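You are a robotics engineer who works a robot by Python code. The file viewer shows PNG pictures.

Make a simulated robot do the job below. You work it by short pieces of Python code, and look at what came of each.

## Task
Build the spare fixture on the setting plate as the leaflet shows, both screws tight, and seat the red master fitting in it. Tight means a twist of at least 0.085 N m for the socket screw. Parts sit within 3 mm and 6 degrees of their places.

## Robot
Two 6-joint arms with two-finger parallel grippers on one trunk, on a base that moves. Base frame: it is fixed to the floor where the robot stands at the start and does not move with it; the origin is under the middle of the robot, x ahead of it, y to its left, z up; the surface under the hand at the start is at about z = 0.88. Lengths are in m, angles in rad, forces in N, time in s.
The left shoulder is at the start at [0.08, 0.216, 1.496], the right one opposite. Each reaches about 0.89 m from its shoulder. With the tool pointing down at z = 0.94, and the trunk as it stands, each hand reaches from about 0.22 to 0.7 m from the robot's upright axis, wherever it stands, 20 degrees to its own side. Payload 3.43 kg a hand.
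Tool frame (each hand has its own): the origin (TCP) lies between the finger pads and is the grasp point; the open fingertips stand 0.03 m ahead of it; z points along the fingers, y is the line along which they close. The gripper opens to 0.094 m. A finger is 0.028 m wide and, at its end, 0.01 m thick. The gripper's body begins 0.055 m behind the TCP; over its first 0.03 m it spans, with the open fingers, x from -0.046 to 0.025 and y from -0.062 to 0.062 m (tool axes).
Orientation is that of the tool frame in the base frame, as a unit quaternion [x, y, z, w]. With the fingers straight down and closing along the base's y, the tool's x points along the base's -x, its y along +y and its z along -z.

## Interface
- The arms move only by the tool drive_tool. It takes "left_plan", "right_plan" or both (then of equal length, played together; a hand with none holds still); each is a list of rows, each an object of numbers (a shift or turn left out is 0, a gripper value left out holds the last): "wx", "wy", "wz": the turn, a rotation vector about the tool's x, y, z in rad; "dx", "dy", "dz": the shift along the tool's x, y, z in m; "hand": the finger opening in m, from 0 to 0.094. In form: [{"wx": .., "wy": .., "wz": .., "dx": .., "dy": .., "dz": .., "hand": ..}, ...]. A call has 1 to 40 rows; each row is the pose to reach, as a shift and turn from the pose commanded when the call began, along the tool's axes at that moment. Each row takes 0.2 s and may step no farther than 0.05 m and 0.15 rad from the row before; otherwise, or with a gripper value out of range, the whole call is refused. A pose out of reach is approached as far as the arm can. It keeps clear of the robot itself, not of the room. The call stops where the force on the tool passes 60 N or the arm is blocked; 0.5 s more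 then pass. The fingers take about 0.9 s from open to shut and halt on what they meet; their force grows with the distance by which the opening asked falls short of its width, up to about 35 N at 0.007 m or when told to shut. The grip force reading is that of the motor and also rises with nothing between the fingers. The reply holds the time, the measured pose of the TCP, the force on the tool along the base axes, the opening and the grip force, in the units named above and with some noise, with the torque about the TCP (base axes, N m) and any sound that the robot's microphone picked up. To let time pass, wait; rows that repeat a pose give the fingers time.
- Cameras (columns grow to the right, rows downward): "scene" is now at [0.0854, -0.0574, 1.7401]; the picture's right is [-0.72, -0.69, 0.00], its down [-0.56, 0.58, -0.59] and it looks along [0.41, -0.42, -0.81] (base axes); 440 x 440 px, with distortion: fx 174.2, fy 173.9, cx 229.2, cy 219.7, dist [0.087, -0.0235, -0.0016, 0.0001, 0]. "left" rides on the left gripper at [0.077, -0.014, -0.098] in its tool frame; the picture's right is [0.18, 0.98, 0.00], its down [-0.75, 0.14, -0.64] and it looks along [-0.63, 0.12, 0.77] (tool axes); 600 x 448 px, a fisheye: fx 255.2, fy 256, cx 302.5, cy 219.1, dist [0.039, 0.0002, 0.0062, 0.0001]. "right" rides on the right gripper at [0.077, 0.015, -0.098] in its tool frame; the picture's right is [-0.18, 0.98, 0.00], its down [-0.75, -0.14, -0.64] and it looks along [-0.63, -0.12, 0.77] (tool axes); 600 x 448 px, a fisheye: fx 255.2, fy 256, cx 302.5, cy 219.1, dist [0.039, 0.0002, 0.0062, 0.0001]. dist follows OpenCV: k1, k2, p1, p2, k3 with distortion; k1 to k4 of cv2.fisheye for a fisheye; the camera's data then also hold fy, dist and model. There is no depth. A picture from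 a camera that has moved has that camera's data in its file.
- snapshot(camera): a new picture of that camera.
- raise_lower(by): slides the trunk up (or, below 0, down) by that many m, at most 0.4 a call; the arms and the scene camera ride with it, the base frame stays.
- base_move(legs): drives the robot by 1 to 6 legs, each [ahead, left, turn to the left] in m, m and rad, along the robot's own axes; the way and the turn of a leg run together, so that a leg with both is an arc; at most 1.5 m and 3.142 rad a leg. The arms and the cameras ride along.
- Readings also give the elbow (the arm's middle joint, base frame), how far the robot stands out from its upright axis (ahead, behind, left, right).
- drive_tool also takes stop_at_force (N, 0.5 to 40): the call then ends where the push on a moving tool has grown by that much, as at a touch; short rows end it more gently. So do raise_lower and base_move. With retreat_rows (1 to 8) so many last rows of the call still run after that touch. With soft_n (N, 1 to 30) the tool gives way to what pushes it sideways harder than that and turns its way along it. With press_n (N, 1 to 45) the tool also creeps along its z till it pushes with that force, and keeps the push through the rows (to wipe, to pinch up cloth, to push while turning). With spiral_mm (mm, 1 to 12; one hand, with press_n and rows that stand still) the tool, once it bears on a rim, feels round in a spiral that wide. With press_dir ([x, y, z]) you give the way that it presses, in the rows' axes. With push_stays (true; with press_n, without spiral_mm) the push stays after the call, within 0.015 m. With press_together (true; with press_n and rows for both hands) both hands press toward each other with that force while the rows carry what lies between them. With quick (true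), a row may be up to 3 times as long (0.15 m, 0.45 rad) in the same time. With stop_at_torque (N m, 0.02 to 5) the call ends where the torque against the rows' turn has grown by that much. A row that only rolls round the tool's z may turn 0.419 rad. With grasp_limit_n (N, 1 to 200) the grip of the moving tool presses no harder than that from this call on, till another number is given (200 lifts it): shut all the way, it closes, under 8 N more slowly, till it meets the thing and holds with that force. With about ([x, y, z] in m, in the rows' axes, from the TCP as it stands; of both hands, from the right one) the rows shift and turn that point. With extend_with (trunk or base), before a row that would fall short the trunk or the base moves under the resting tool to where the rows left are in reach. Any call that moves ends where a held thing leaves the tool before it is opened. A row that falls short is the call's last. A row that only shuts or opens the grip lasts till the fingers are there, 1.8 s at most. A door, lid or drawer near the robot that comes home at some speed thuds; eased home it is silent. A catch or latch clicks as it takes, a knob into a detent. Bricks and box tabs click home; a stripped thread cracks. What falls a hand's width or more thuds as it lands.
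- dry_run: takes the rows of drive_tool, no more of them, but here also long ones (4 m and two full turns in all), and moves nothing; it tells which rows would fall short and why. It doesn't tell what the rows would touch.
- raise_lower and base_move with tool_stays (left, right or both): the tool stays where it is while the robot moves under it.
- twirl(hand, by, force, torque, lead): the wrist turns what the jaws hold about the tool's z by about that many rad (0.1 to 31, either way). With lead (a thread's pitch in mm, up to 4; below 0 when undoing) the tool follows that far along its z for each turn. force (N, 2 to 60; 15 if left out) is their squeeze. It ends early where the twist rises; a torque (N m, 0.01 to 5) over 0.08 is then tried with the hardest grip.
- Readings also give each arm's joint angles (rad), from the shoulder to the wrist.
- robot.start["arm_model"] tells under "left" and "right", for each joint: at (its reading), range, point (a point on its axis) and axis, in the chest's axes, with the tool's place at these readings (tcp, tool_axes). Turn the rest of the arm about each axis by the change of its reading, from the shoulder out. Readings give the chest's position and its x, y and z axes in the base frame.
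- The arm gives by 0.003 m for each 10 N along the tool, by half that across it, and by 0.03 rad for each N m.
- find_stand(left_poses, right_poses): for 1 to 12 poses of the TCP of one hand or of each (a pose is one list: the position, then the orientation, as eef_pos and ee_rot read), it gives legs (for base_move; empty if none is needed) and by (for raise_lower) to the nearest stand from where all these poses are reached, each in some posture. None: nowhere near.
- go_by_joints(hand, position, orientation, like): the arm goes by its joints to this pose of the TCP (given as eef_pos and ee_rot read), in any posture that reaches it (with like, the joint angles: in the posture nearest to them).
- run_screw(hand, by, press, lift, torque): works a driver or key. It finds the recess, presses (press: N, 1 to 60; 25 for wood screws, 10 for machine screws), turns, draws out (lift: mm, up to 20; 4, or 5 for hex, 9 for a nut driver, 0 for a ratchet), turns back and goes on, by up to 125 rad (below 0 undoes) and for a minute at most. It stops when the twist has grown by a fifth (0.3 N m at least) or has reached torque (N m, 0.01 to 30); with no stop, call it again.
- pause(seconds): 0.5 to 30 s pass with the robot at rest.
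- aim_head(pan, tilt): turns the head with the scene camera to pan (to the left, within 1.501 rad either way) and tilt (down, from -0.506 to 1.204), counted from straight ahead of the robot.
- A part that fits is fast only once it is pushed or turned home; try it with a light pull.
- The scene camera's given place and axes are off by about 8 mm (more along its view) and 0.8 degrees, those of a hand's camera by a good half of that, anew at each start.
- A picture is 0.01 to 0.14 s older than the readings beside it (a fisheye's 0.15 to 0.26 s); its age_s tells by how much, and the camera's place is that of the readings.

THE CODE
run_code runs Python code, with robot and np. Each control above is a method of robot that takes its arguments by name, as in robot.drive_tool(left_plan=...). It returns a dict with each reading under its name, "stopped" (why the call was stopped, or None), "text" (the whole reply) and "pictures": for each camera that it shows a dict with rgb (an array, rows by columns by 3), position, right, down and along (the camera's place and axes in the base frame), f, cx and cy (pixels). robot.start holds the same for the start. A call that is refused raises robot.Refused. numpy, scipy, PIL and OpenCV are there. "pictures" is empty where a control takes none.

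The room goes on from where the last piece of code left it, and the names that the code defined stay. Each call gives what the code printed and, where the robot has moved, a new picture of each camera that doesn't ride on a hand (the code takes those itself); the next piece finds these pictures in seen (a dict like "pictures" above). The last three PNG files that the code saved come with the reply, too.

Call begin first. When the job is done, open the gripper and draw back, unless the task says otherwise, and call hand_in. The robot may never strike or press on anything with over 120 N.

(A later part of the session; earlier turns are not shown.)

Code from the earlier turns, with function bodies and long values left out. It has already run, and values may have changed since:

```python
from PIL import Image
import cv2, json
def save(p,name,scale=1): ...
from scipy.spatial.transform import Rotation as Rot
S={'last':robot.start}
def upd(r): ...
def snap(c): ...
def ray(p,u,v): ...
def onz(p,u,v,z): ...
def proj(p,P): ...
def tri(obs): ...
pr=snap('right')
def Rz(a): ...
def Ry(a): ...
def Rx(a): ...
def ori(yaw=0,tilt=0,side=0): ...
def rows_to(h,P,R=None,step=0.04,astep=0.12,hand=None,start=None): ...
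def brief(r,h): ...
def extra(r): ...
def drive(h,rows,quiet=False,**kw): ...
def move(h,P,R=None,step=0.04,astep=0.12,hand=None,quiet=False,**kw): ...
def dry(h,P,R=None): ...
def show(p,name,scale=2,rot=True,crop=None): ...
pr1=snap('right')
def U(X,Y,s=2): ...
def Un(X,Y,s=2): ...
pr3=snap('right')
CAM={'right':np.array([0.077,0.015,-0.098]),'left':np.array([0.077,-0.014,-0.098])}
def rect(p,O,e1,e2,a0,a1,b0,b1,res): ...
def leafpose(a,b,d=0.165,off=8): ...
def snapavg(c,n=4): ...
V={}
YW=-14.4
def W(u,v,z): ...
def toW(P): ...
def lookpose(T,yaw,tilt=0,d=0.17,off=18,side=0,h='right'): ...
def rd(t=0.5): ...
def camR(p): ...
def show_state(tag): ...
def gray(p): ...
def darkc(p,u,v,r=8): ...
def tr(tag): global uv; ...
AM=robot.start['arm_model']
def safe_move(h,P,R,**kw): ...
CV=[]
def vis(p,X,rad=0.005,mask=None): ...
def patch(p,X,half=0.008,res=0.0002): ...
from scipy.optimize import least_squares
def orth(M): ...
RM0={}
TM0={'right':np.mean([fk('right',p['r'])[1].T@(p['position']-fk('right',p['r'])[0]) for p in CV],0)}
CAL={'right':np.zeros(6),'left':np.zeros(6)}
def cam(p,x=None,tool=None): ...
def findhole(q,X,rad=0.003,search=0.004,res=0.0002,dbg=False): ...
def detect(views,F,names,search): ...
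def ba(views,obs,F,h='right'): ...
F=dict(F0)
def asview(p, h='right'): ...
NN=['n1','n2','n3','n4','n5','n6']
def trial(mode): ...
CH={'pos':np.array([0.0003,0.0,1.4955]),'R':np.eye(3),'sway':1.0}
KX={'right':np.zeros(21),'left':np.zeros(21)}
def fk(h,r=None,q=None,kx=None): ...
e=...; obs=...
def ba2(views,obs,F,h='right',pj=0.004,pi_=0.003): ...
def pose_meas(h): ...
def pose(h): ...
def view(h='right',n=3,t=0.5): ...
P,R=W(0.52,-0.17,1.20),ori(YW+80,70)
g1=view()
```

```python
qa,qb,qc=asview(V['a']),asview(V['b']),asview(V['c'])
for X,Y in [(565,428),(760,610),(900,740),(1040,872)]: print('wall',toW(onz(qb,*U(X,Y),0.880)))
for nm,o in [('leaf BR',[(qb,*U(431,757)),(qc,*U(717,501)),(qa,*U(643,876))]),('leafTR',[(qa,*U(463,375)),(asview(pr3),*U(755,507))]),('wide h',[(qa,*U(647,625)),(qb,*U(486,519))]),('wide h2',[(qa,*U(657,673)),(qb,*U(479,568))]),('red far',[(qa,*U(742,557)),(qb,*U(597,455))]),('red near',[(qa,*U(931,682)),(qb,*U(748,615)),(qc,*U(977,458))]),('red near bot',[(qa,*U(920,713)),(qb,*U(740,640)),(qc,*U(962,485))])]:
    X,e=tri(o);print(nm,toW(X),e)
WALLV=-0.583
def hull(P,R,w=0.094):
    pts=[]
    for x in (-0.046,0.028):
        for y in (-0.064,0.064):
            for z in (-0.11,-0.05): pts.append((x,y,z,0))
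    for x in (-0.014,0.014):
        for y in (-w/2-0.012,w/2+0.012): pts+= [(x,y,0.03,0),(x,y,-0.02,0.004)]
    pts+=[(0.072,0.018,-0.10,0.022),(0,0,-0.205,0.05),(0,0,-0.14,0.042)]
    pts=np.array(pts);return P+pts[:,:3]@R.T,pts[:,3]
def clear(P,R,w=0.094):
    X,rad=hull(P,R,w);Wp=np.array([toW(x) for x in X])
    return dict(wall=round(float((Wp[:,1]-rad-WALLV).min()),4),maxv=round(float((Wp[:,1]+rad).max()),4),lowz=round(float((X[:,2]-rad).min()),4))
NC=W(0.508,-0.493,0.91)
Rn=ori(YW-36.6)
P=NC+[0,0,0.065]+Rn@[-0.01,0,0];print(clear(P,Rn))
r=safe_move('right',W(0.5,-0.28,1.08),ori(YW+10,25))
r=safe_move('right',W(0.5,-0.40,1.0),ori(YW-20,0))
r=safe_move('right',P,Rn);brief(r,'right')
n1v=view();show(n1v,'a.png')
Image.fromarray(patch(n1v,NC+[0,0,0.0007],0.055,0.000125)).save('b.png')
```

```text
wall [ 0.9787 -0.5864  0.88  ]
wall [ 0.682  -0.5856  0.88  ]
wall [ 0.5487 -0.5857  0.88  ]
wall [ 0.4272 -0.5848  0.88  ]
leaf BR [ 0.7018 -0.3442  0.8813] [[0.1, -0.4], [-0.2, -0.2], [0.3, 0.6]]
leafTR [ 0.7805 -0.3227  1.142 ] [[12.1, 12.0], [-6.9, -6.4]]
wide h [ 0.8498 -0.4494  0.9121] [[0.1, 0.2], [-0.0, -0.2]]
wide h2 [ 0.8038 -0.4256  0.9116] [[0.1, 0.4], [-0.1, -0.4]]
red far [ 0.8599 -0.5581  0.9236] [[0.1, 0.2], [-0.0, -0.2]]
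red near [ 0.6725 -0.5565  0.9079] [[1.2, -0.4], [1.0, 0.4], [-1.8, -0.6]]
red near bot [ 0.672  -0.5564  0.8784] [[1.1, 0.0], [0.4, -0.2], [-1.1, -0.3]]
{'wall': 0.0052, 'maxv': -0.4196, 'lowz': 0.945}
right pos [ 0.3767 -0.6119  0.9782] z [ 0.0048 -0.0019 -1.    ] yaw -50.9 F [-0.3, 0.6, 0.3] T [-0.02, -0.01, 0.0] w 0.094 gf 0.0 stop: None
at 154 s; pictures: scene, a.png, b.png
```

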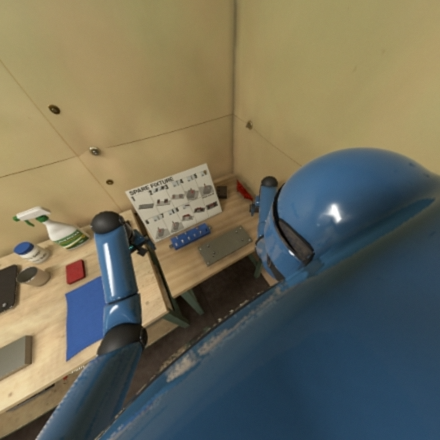

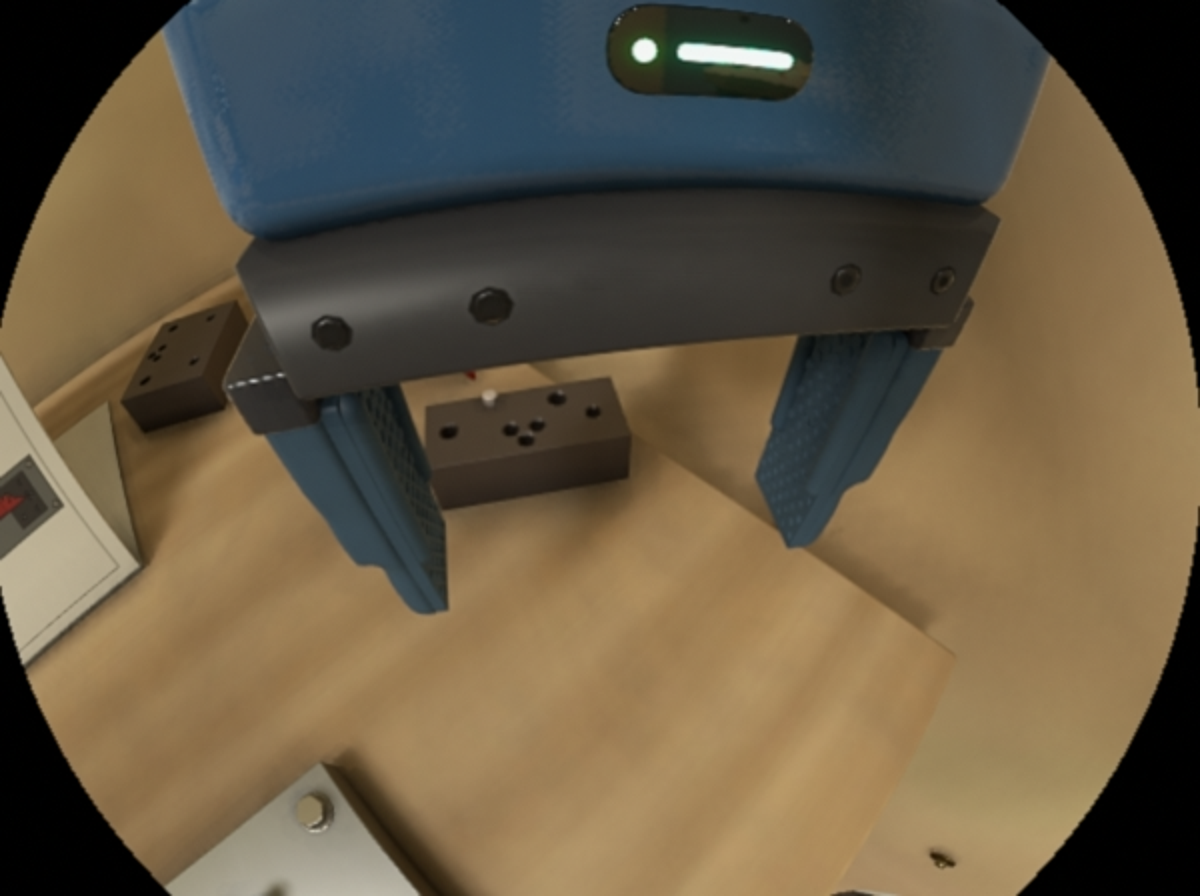

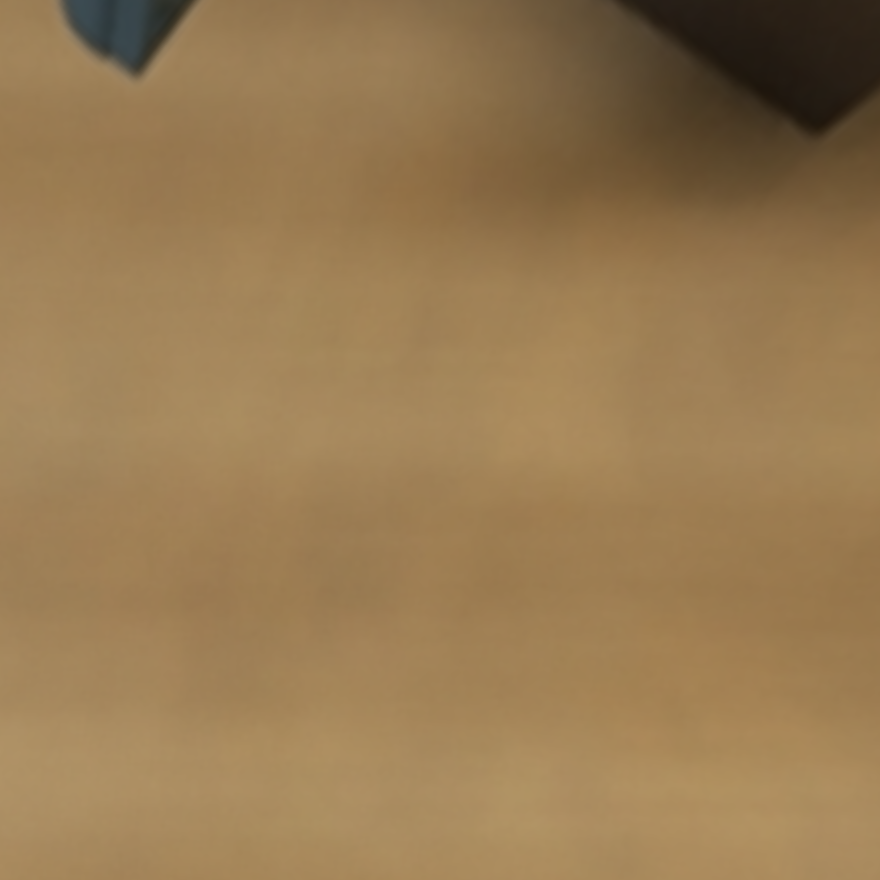

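```python
def D_(uv,s=2): return np.round((np.array([600,448])-0.5-np.array(uv))*s,1)
for n in ['bRB','dRB','n1','n6']: print(n,D_(proj(n1v,F[n])))
print(toW(onz(n1v,*U(448,431),0.9107)),toW(onz(n1v,*U(593,411),0.9107)),toW(onz(n1v,*U(313,808),0.898)))
p=robot.snapshot(camera='right')['pictures']['right'];print(p['position'],p['along'],n1v['position'],n1v['along'])
print(S['last']['text'])
show(p,'a.png');show(CV[-1],'b.png')
```

```text
bRB [313.4 806.1]
dRB [243.6 910.7]
n1 [525.3 624.9]
n6 [713.1 598.5]
[ 0.6207 -0.5061  0.9107] [ 0.5818 -0.5579  0.9107] [ 0.536  -0.3735  0.898 ]
[ 0.3383 -0.544   1.0739] [ 0.3098 -0.565  -0.7647] [ 0.3465 -0.544   1.0704] [ 0.3119 -0.5645 -0.7643]
t: 153.9
left_eef_pos: [0.5492, -0.0228, 1.1017]
left_ee_rot: [0.0, 1.0, -0.001, 0.001]
left_contact_force: [0.2, -0.2, -0.6]
left_mean force: [0.14, -0.23, -0.19]
left_wrist_torque: [-0.01, -0.02, -0.01]
left_grip_width: 0.0937
left_grip_force: 0.0
left_joint angles: [-0.471, 0.555, 0.0, 1.456, 0.0, -2.011, 0.471]
left_elbow: [0.2796, 0.1153, 1.2066]
right_eef_pos: [0.3756, -0.6122, 0.9776]
right_ee_rot: [0.428, 0.904, 0.0, 0.003]
right_contact_force: [-1.0, -0.6, 0.5]
right_mean force: [-0.01, -0.09, -0.1]
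right_wrist_torque: [0.0, 0.0, 0.01]
right_grip_width: 0.094
right_grip_force: 0.2
right_joint angles: [0.93, 0.398, 0.0, 1.307, 0.003, -1.702, -0.044]
right_elbow: [0.1842, -0.3545, 1.1742]
trunk travel left (down, up): [-0.827, 0.013]
robot x, y, heading: [0.0037, 0.0005, 0.001]
stands out: [0.601, 0.337, 0.31, 0.665]
chest position: [0.0004, 0.0, 1.4952]
chest axes: [[1.0, 0.0, -0.0002], [0.0, 1.0, 0.0], [0.0002, 0.0, 1.0]]
head pan, tilt: [-0.805, 0.941]
at 154 s; pictures: a.png, b.png
```

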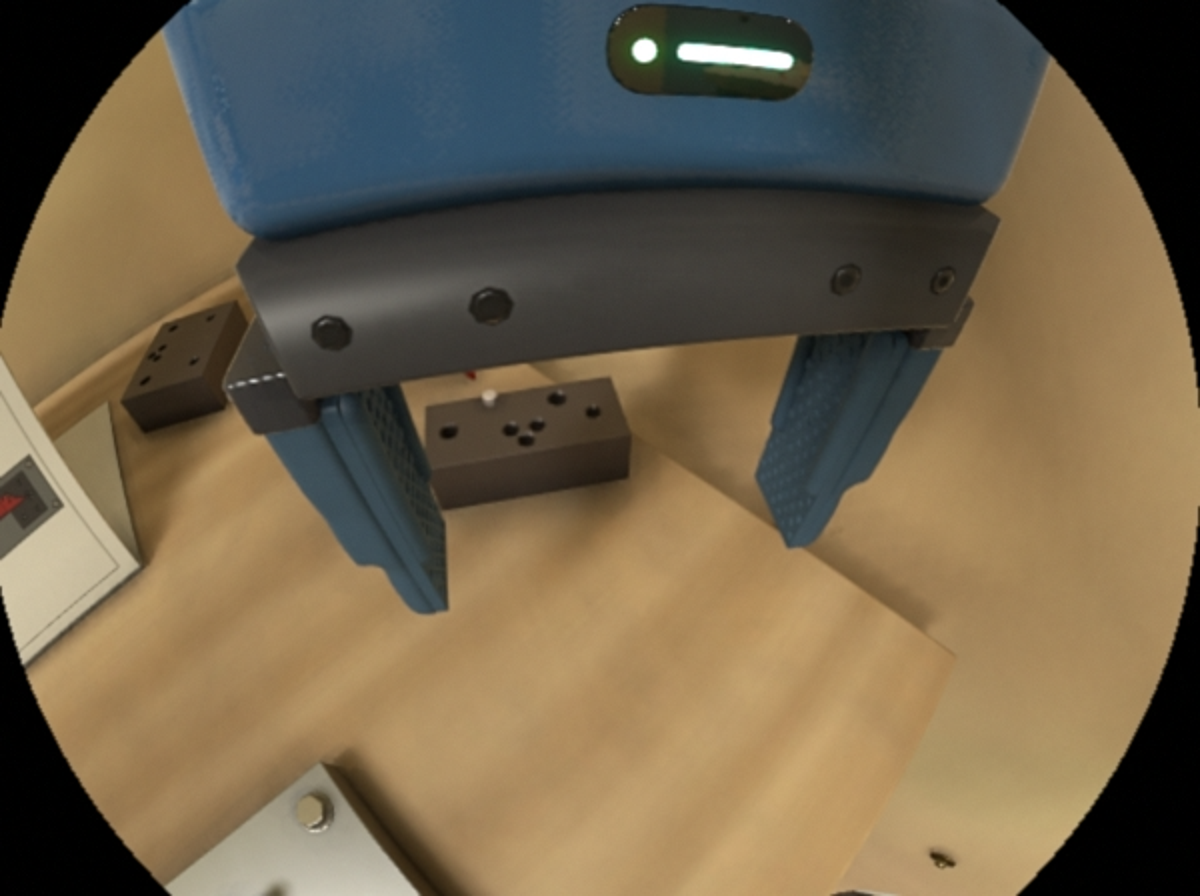

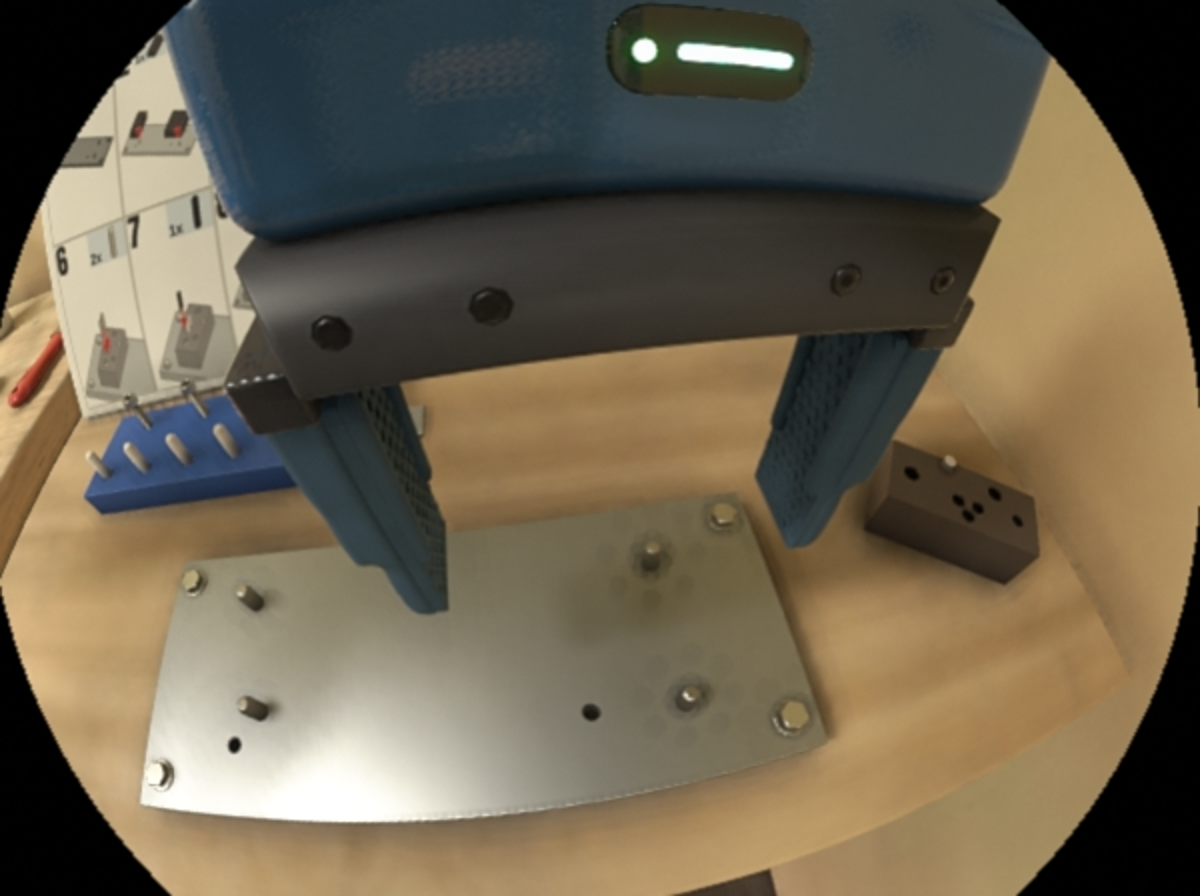

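```python
LOG=[]
def upd(r):
    if 'left_eef_pos' in r:
        S['last']=r; LOG.append(r['text'])
        e=[l for l in extra(r) if 'joints allow' not in l]
        if e and not S.get('mute'): print('   [t=%s]'%r['t'],e)
    return r
def drive(h,rows,quiet=False,**kw):
    r=upd(robot.drive_tool(**{h+'_plan':rows},**kw))
    if not quiet or r['stopped']: brief(r,h)
    return r
def brief(r,h):
    P,R=pose(h)
    print(h,'W',toW(P),'z',R[:,2],'yawW %.1f'%(np.degrees(np.arctan2(-R[0,1],R[1,1]))-YW),'F',r[h+'_contact_force'],'T',r[h+'_wrist_torque'],'w',r[h+'_grip_width'],'gf',r[h+'_grip_force'],'stop:',r['stopped'])
P,R=W(0.57,-0.475,1.0),ori(YW-20,0);print(clear(P,R))
r=safe_move('right',P,R);brief(r,'right')
n2v=view();show(n2v,'a.png')
P,R=W(0.63,-0.50,0.985),ori(YW-10,0);print(clear(P,R))
r=safe_move('right',P,R);brief(r,'right')
n3v=view();show(n3v,'b.png')
Image.fromarray(patch(n3v,W(0.60,-0.53,0.9107),0.06,0.000125)).save('c.png')
```

```text
{'wall': 0.0321, 'maxv': -0.4053, 'lowz': 0.97}
right W [ 0.569  -0.4744  1.0001] z [-0.0081 -0.0046 -1.    ] yawW -20.2 F [-0.4, 0.3, 0.0] T [-0.02, 0.01, 0.03] w 0.094 gf 0.1 stop: None
{'wall': 0.012, 'maxv': -0.4321, 'lowz': 0.955}
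right W [ 0.6313 -0.5012  0.9843] z [ 0.0081  0.0042 -1.    ] yawW -10.1 F [0.2, 0.0, 0.6] T [0.0, -0.01, -0.01] w 0.094 gf 0.2 stop: None
at 157 s; pictures: scene, a.png, b.png, c.png
```

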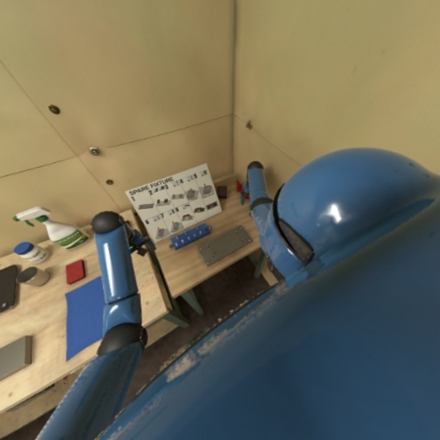

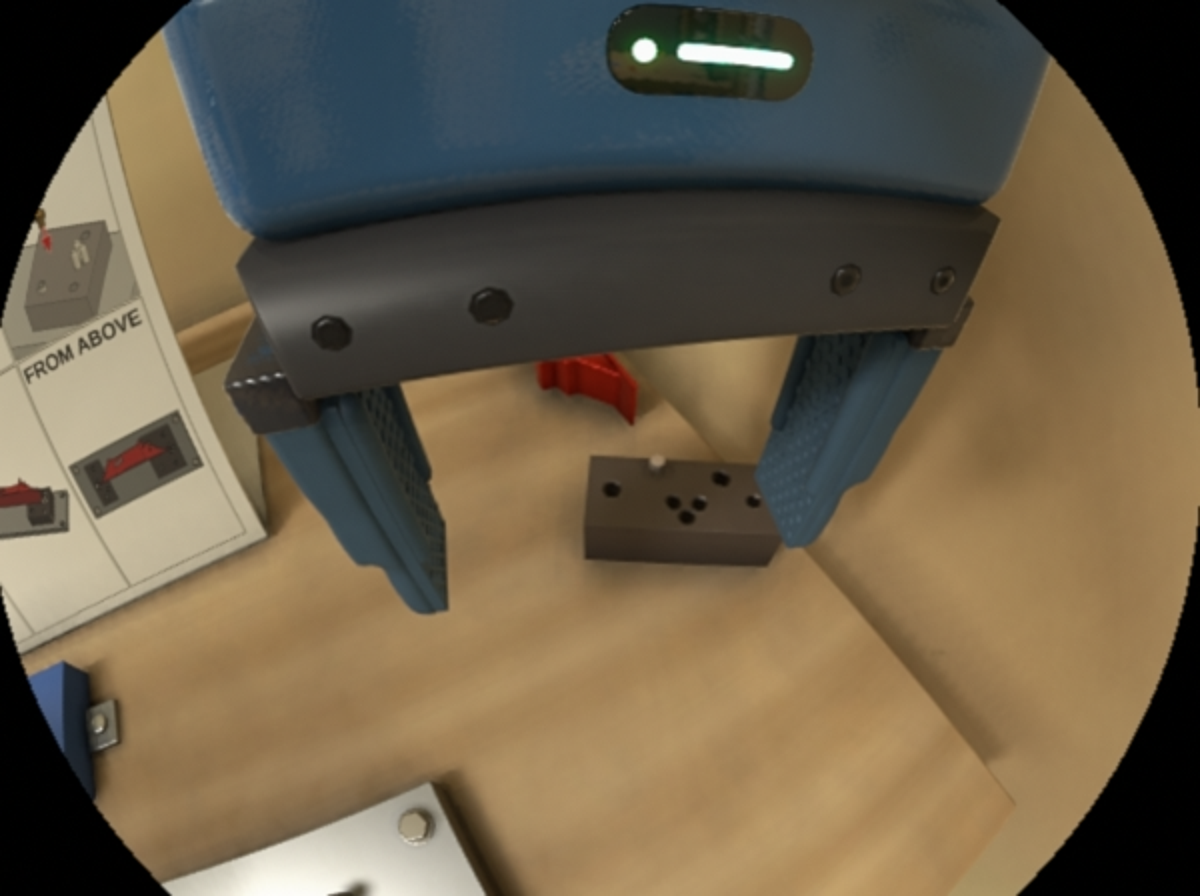

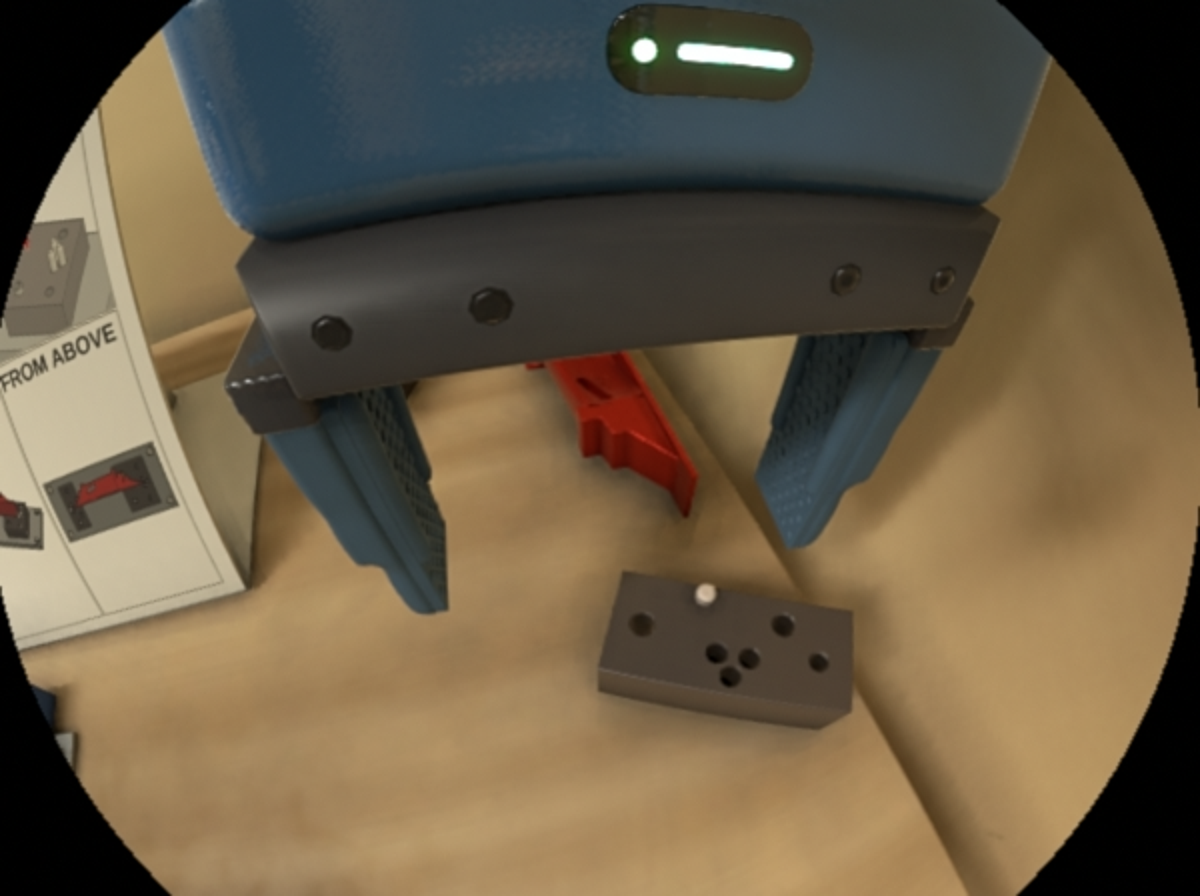

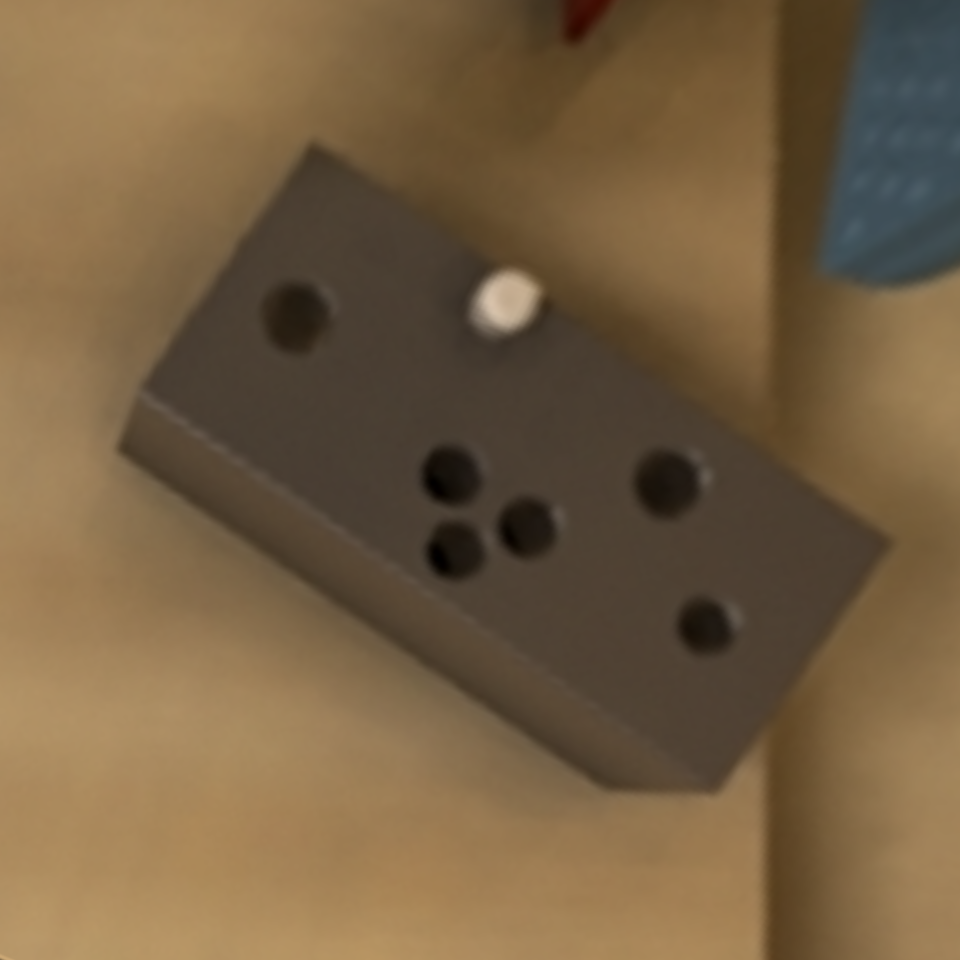

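```python
qr=asview(pr);qr1=asview(pr1)
for nm,(X,Y) in dict(rightfoot=(478,145),leftfoot=(755,160),benchfoot=(815,162)).items(): print(nm,toW(onz(qr,*Un(X,Y),0.0)))
for nm,(X,Y) in dict(basefront=(800,68),basefl=(950,40),basefr=(680,58),wheel=(630,42)).items(): print(nm,onz(qr,*Un(X,Y),0.1),onz(qr,*Un(X,Y),0.25))
print('leftbench corner',tri([(qr,*Un(1165,318)),(qr1,*U(62,608))]),toW(tri([(qr,*Un(1165,318)),(qr1,*U(62,608))])[0]))
r=upd(robot.aim_head(pan=0.0,tilt=1.2));p=snap('scene');save(p,'a.png',2)
r=upd(robot.aim_head(pan=-0.3,tilt=0.9));p=snap('scene');save(p,'b.png',2)
```

```text
rightfoot [ 0.4464 -0.5252  0.    ]
leftfoot [0.4367 0.0482 0.    ]
benchfoot [0.418  0.1813 0.    ]
basefront [0.2458 0.0142 0.1   ] [ 0.2416 -0.039   0.25  ]
basefl [0.187  0.3356 0.1   ] [0.1917 0.2339 0.25  ]
basefr [ 0.2093 -0.2038  0.1   ] [ 0.2107 -0.2241  0.25  ]
wheel [ 0.1679 -0.2856  0.1   ] [ 0.1755 -0.2936  0.25  ]
leftbench corner (array([0.3649, 0.0243, 0.8741]), [[-0.3, 0.3], [0.3, -0.3]]) [0.3474 0.1143 0.8741]
at 160 s; pictures: scene, a.png, b.png
```

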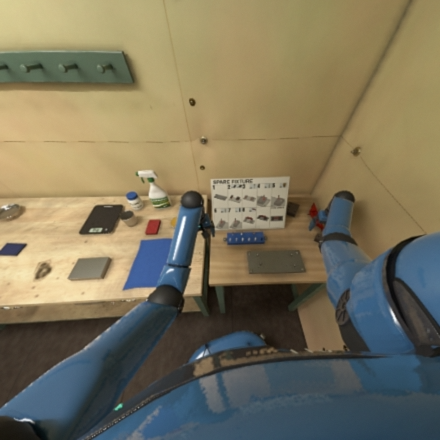

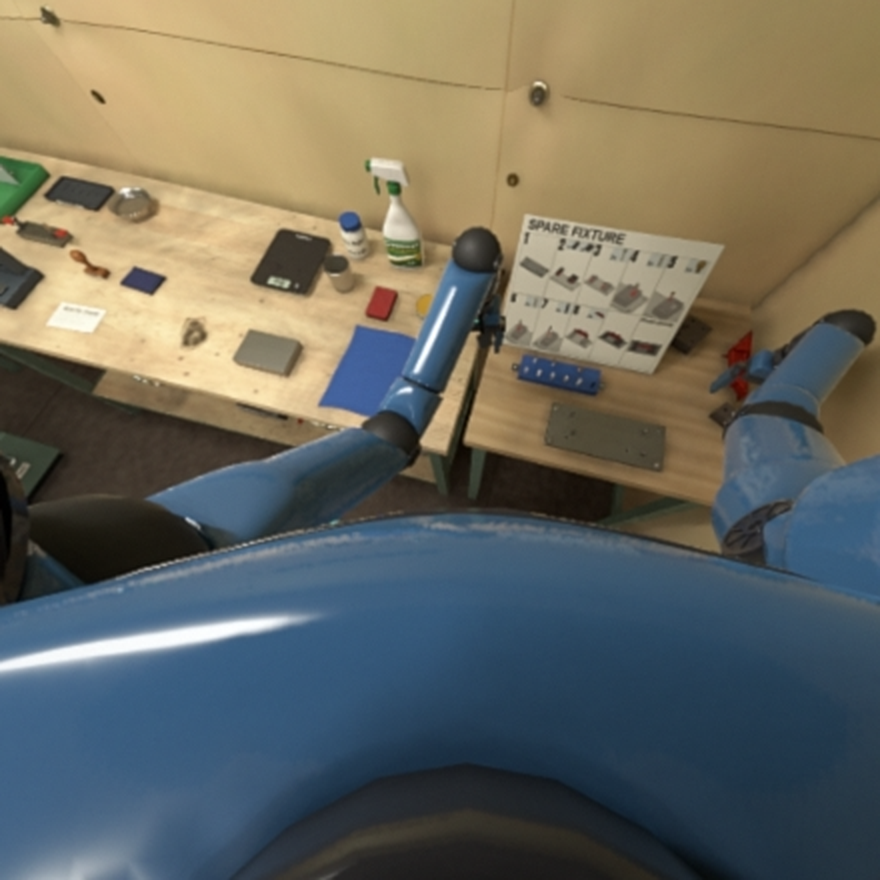

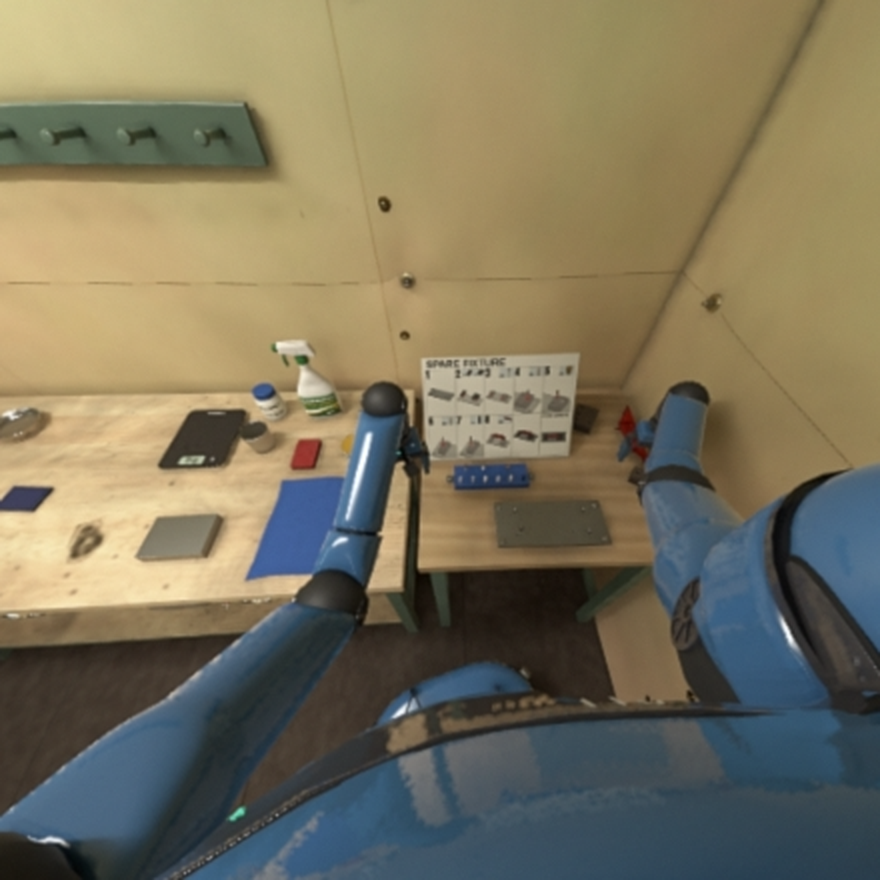

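```python
r=safe_move('left',[0.50,0.12,1.13],ori(0,20));brief(r,'left')
r=safe_move('left',[0.45,0.30,1.25],ori(0,60));brief(r,'left')
r=safe_move('right',W(0.55,-0.42,1.03),ori(YW,5));brief(r,'right')
r=safe_move('right',[0.38,-0.17,1.03],ori(0,10));brief(r,'right')
tgt=W(0.125,-0.12,0);print(tgt)
r=upd(robot.base_move(legs=[[0,0,float(np.radians(YW))],[0.122,-0.12,0]]))
print(r['text'])
```

```text
SKIP [0.5, 0.12, 1.13] left hand would fall short: row 1 (row 1: joint 5 at its end (1 is at the shoulder); short by 0.059 m and 0.122 rad; another posture of the arm reache
Traceback (most recent call last):
  File "code28", line 2, in <module>
    r=safe_move('left',[0.50,0.12,1.13],ori(0,20));brief(r,'left')
                                                   ~~~~~^^^^^^^^^^
  File "code26", line 15, in brief
    print(h,'W',toW(P),'z',R[:,2],'yawW %.1f'%(np.degrees(np.arctan2(-R[0,1],R[1,1]))-YW),'F',r[h+'_contact_force'],'T',r[h+'_wrist_torque'],'w',r[h+'_grip_width'],'gf',r[h+'_grip_force'],'stop:',r['stopped'])
                                                                                              ~^^^^^^^^^^^^^^^^^^^^
TypeError: 'NoneType' object is not subscriptable
at 160 s; pictures: scene
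```

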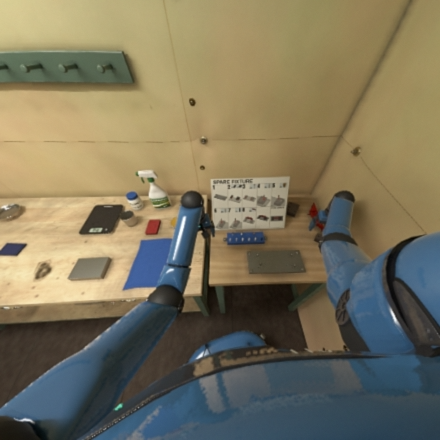

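```python
def go(h,P,R=None,**kw):
    if R is None: R=pose(h)[1]
    t=dry(h,P,R)
    if 'every row' not in t: raise RuntimeError('unreachable '+str(toW(P))+t[:400])
    q=kw.pop('quiet',False)
    r=move(h,P,R,quiet=q,**kw)
    if r['stopped'] and 'stop_at_force' not in kw: raise RuntimeError('stopped '+str(r['stopped']))
    return r
go('left',[0.58,0.05,1.12],ori(0,35))
go('left',[0.47,0.30,1.22],ori(0,70))
go('right',W(0.55,-0.42,1.02),ori(YW,5))
go('right',[0.40,-0.17,1.02],ori(0,10))
r=upd(robot.base_move(legs=[[0,0,float(np.radians(YW))],[0.122,-0.12,0]]))
print(r['text'])
```

```text
left W [0.5486 0.1924 1.1195] z [ 0.5696 -0.0046 -0.8219] yawW 14.2 F [0.6, -0.6, 0.4] T [0.02, 0.02, -0.01] w 0.0937 gf 0.1 stop: None
left W [0.3815 0.4075 1.2222] z [ 0.9422  0.0004 -0.3349] yawW 14.4 F [0.1, 0.3, -0.6] T [0.0, 0.02, -0.04] w 0.0937 gf 0.1 stop: None
right W [ 0.5486 -0.4206  1.0208] z [ 0.0828 -0.0267 -0.9962] yawW -0.3 F [-0.5, 0.4, -0.1] T [-0.02, -0.02, 0.03] w 0.094 gf 0.2 stop: None
right W [ 0.4304 -0.0652  1.021 ] z [ 0.1711  0.0014 -0.9853] yawW 14.7 F [0.6, -0.3, -0.2] T [0.01, 0.01, 0.03] w 0.094 gf 0.1 stop: None
t: 170.7
left_eef_pos: [0.6198, 0.0245, 1.2208]
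left_ee_rot: [0.104, 0.812, -0.072, 0.57]
left_contact_force: [0.9, -0.4, -0.7]
left_wrist_torque: [0.01, 0.02, 0.01]
left_grip_width: 0.0937
left_grip_force: 0.1
left_joint angles: [0.401, -0.284, 0.0, 2.471, 0.442, -1.031, -0.38]
left_elbow: [0.1516, 0.0335, 1.134]
right_eef_pos: [0.4343, -0.4118, 1.0189]
right_ee_rot: [0.124, 0.989, -0.009, 0.084]
right_contact_force: [0.5, -0.7, -0.1]
right_wrist_torque: [0.0, -0.03, 0.01]
right_grip_width: 0.094
right_grip_force: 0.0
right_joint angles: [-0.155, -0.15, 0.0, 2.126, -0.024, -1.806, 0.141]
right_elbow: [0.0953, -0.3761, 1.1311]
trunk travel left (down, up): [-0.827, 0.013]
robot x, y, heading: [0.0905, -0.1433, -0.259]
stands out: [0.505, 0.381, 0.365, 0.343]
chest position: [0.0896, -0.1478, 1.4946]
chest axes: [[0.9676, -0.2523, -0.0017], [0.2523, 0.9676, 0.0016], [0.0013, -0.002, 1.0]]
head pan, tilt: [-0.3, 0.901]
at 171 s; pictures: scene
```

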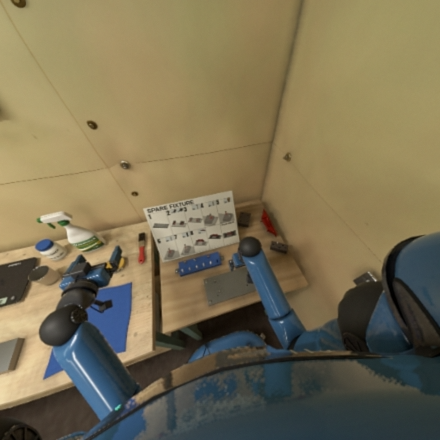

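```python
for i in range(3):
    r=rd(1.5);print(r['chest position'],r['chest axes'],r['robot x, y, heading'])
def fk(h,r=None,q=None,kx=None,ch=None):
    r=r or S['last']; m=AM[h]; kx=KX[h] if kx is None else kx
    q=np.array(r[h+'_joint angles'] if q is None else q,float)+kx[:7]
    Rr=np.eye(3);t=np.zeros(3)
    for i in range(7):
        ax=np.array(m['axis'][i],float)
        if np.linalg.norm(ax)<0.5: continue
        ax/=np.linalg.norm(ax);pt=np.array(m['point'][i],float)
        Ri=Rot.from_rotvec(ax*(q[i]-m['at'][i])).as_matrix()
        t=t+Rr@(pt-Ri@pt);Rr=Rr@Ri
    Pt=Rr@np.array(m['tcp'])+t; Rt=Rr@orth(np.array(m['tool_axes'],float).T)
    ch=ch or r.get('CH',CH)
    zc=np.array(r['chest axes'][2],float)
    C=Rot.from_rotvec([-zc[1],zc[0],0]).as_matrix()@Rz(ch.get('yaw',0.0))
    return ch['pos']+np.r_[zc[0],zc[1],0]*1.3+C@Pt,C@Rt
CH0=dict(pos=np.array([0.0003,0.0,1.4955]),yaw=0.0)
for p in CV: p['r']['CH']=CH0
def ch_from_reading():
    r=S['last'];zc=np.array(r['chest axes'][2]);xa=r['chest axes'][0]
    return dict(pos=np.array(r['chest position'])-np.r_[zc[:2],0]*1.3,yaw=float(np.degrees(np.arctan2(xa[1],xa[0]))))
CH=ch_from_reading();print(CH,toW(CH['pos']))
RV=[]
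for T,yaw,d in [((0.47,-0.30),0,0.19),((0.47,-0.23),30,0.18),((0.47,-0.17),0,0.17),((0.47,-0.17),-50,0.17),((0.47,-0.24),-10,0.19),((0.47,-0.31),-40,0.17),((0.47,-0.31),0,0.17)]:
    P,R=lookpose(W(*T,0.895),YW+yaw,0,d=d,off=12)
    go('right',P,R,quiet=True);RV.append(view());print(S['last']['chest position'],S['last']['chest axes'][0],S['last']['chest axes'][2])
def register(views,names,search=0.006):
    global CH
    for it in range(2):
        ob=detect(views,F,names,search if it==0 else 0.002)
        def res(z):
            ch=dict(pos=CH['pos']+z[:3],yaw=CH['yaw']+np.degrees(z[3]))
            qs=[cam(p,None,fk('right',p['r'],ch=ch)) for p in views]
            return np.r_[np.ravel([proj(qs[i],F[n])-uv for i,n,uv,*_ in ob])/0.3,z[:3]/0.003,z[3]/0.002]
        f=least_squares(res,np.zeros(4),loss='soft_l1',f_scale=2,x_scale=1e-3)
        CH=dict(pos=CH['pos']+f.x[:3],yaw=CH['yaw']+np.degrees(f.x[3]))
        for p in views: p['r']['CH']=CH
        print('reg',f.x*1000,len(ob),'rms',np.sqrt((f.fun[:-4]**2).mean())*0.3)
    return ob,f.fun[:-4].reshape(-1,2)*0.3
ob,e=register(RV,['thR','thL'])
for o,ee in zip(ob,e):print(o[0],o[1],ee)
print(CH)
show(RV[-1],'a.png')
```

```text
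[0.0871, -0.1437, 1.4956] [[0.9677, -0.2522, -0.0001], [0.2522, 0.9677, 0.0], [0.0001, 0.0, 1.0]] [0.0903, -0.143, -0.259]
[0.087, -0.1437, 1.4956] [[0.9677, -0.2521, -0.0001], [0.2521, 0.9677, 0.0], [0.0001, 0.0, 1.0]] [0.0903, -0.143, -0.259]
[0.0871, -0.1437, 1.4956] [[0.9677, -0.2521, -0.0001], [0.2521, 0.9677, 0.0], [0.0001, 0.0, 1.0]] [0.0903, -0.143, -0.259]
{'pos': array([ 0.087 , -0.1437,  1.4956]), 'yaw': -14.601831399053864} [ 0.12   -0.1176  1.4956]
[0.0872, -0.144, 1.4956] [0.9677, -0.2522, -0.0002] [0.0002, -0.0002, 1.0]
[0.0873, -0.1435, 1.4956] [0.9677, -0.2521, -0.0002] [0.0003, 0.0001, 1.0]
[0.0871, -0.1437, 1.4956] [0.9677, -0.2522, -0.0001] [0.0001, 0.0, 1.0]
[0.087, -0.1437, 1.4956] [0.9677, -0.2522, -0.0001] [0.0001, 0.0, 1.0]
[0.0871, -0.1437, 1.4956] [0.9677, -0.2521, -0.0001] [0.0001, 0.0, 1.0]
[0.087, -0.1438, 1.4956] [0.9677, -0.2522, -0.0001] [0.0001, -0.0001, 1.0]
[0.0871, -0.1437, 1.4956] [0.9677, -0.2521, -0.0002] [0.0002, 0.0, 1.0]
reg [ 1.049  -0.6293 -0.2504 -0.8877] 13 rms 0.44921122847366735
reg [ 0.0359  0.0536 -0.0029 -0.1749] 13 rms 0.448727275593006
0 thR [ 0.366  -0.3585]
0 thL [ 0.3332 -0.13  ]
1 thR [-0.7177 -0.2667]
1 thL [-0.1417 -0.4164]
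2 thR [-0.2634 -0.0013]
2 thL [ 0.3152 -0.0653]
3 thR [0.6809 0.208 ]
3 thL [ 1.0419 -0.3782]
4 thR [-0.0347  0.7922]
4 thL [0.125  0.3823]
5 thR [ 0.2652 -0.2235]
6 thR [-0.7473 -0.2898]
6 thL [-0.6315 -0.4524]
{'pos': array([ 0.0881, -0.1443,  1.4953]), 'yaw': np.float64(-14.662713473129052)}
at 190 s; pictures: scene, a.png
```

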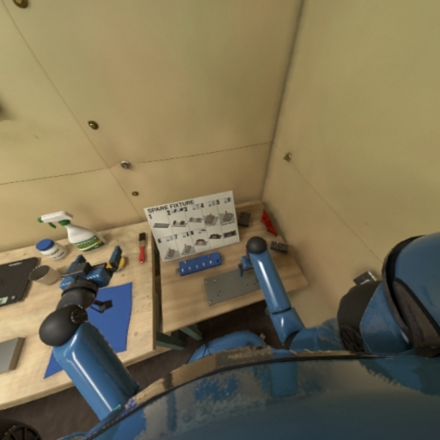

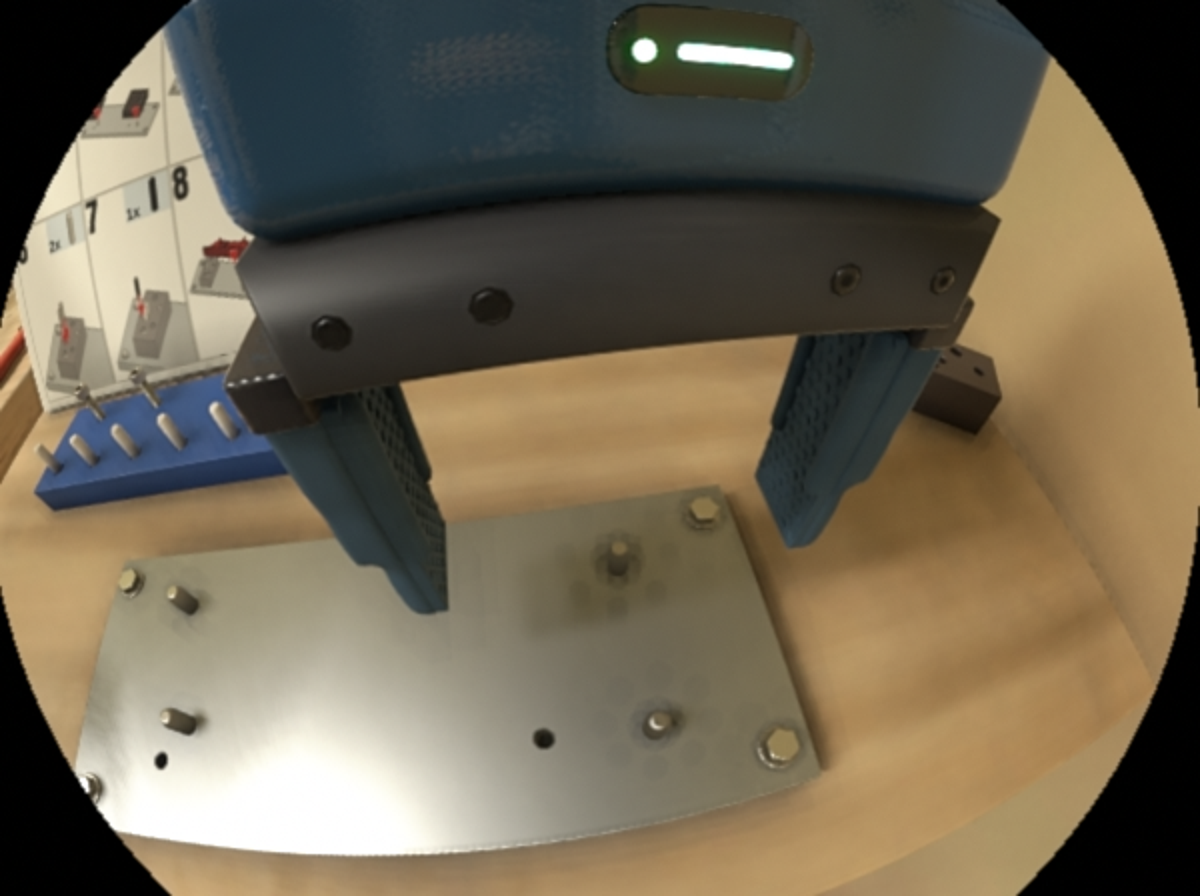

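```python
def lock(p,names,search=0.002):
    """shift camera so that the named holes fit"""
    q=cam(p);d=[]
    for n in names:
        if vis(q,F[n],0.006):
            X,s,rad,e=findhole(q,F[n],search=search)
            dd=F[n]-q['position']
            if s>0.6 and -dd[2]/np.linalg.norm(dd)>0.7: d.append(F[n]-X)
    if not d: return None
    q['position']=q['position']+np.mean(d,0);return q
out=[]
for n,ref in [('dLB','thL'),('dLF','thL'),('dRB','thR'),('dRF','thR')]:
    row=[]
    for z in [0.906,0.9075,0.909]:
        X=F[n].copy();X[2]=z;ims=[]
        for p in CV+RV:
            q=lock(p,[ref])
            if q is None or not vis(q,X,0.006): continue
            dd=X-q['position']
            if -dd[2]/np.linalg.norm(dd)<0.8: continue
            g=patch(q,X,0.007,0.00005).astype(np.float32);ims.append(g/g.mean()*110)
        im=np.clip((np.mean(ims,0)-110)*2.2+110,0,255).astype(np.uint8).copy()
        cv2.circle(im,(140,140),60,(255,0,0),1);cv2.circle(im,(140,140),40,(0,255,0),1);cv2.circle(im,(140,140),2,(255,0,0),-1);row.append(im)
    print(n,toW(F[n]),len(ims));out.append(np.vstack(row))
Image.fromarray(np.hstack(out)).save('a.png')
```

```text
dLB [ 0.5245 -0.1593  0.9079] 11
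dLF [ 0.4744 -0.168   0.9077] 14
dRB [ 0.5205 -0.3358  0.9078] 15
dRF [ 0.4607 -0.3359  0.907 ] 17
at 190 s; pictures: a.png
```

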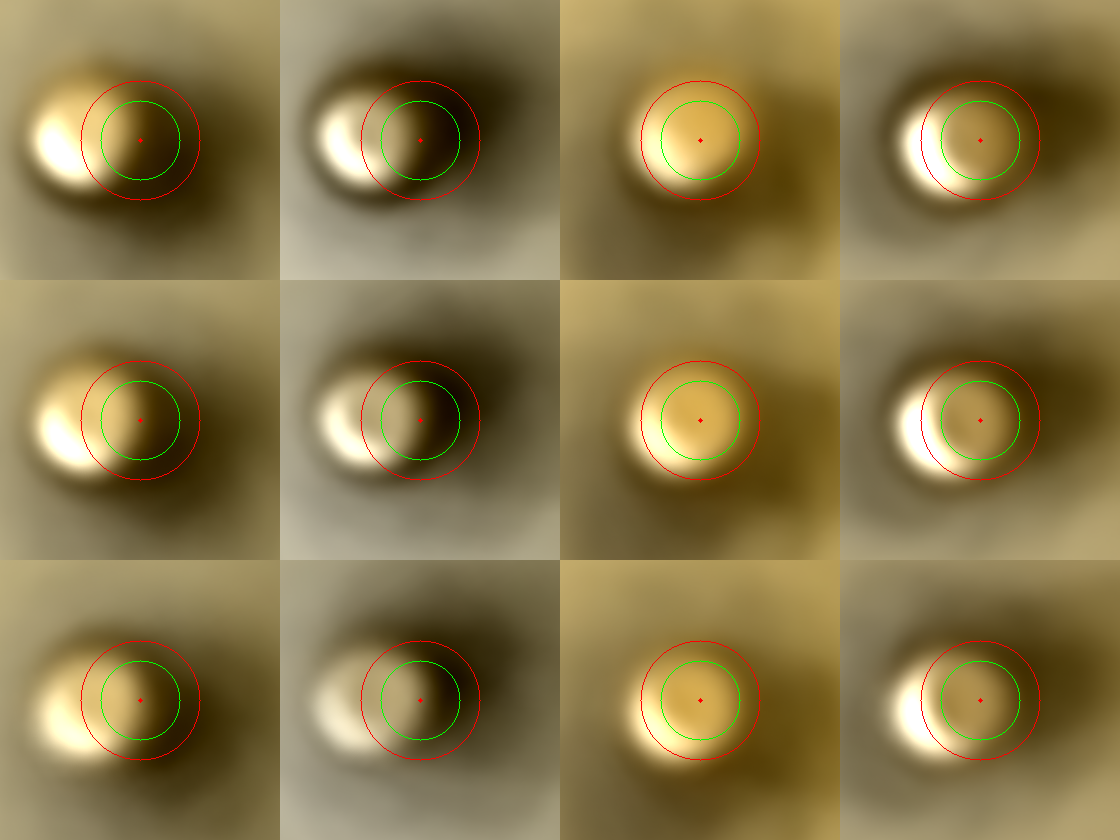

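```python
for n,(du,dv) in dict(dLB=(0.0001,0.00215),dLF=(0.0001,0.0021),dRB=(0.0002,0.0002),dRF=(0,0.0005)).items():
    F[n]=F[n]+W(du,dv,0);F[n][2]=0.907
for n in ['dLB','dLF','thL','dRB','dRF','thR']: print(n,toW(F[n]))
def grip(h,w,**kw):
    return drive(h,[dict(hand=float(w))],**kw)
axn=W(np.cos(np.radians(55.2)),np.sin(np.radians(55.2)),0)
Rg=ori(YW-124.8,22)
tip=W(0.6018,-0.5345,0.890)+0.010*axn
Pg=tip-0.03*Rg[:,2]
print(clear(Pg,Rg,0.062),toW(Pg))
go('right',W(0.56,-0.42,1.0),ori(YW-60,5),hand=0.062)
go('right',W(0.61,-0.46,0.99),ori(YW-124.8,22))
Ph=Pg-0.05*Rg[:,2]
go('right',Ph,Rg)
v=view();show(v,'a.png')
Image.fromarray(patch(v,W(0.60,-0.53,0.9107),0.06,0.000125)).save('b.png')
```

```text
dLB [ 0.5246 -0.1571  0.907 ]
dLF [ 0.4745 -0.1659  0.907 ]
thL [ 0.4608 -0.1537  0.8933]
dRB [ 0.5207 -0.3356  0.907 ]
dRF [ 0.4607 -0.3354  0.907 ]
thR [ 0.4639 -0.2999  0.8935]
{'wall': 0.0098, 'maxv': -0.404, 'lowz': 0.8848} [ 0.6139 -0.5171  0.9178]
right W [ 0.5608 -0.4197  0.9988] z [ 0.0268 -0.0877 -0.9958] yawW -60.1 F [-0.6, -0.3, -0.8] T [0.0, -0.03, -0.02] w 0.0624 gf 0.0 stop: None
right W [ 0.607  -0.4602  0.9889] z [-0.2868 -0.2414 -0.9271] yawW -124.9 F [0.5, 0.1, -0.8] T [0.01, -0.03, -0.01] w 0.0624 gf 0.0 stop: None
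right W [ 0.6258 -0.5024  0.9665] z [-0.2839 -0.2429 -0.9276] yawW -124.8 F [0.6, 0.4, 0.1] T [0.01, 0.05, -0.01] w 0.0624 gf 0.1 stop: None
at 196 s; pictures: scene, a.png, b.png
```

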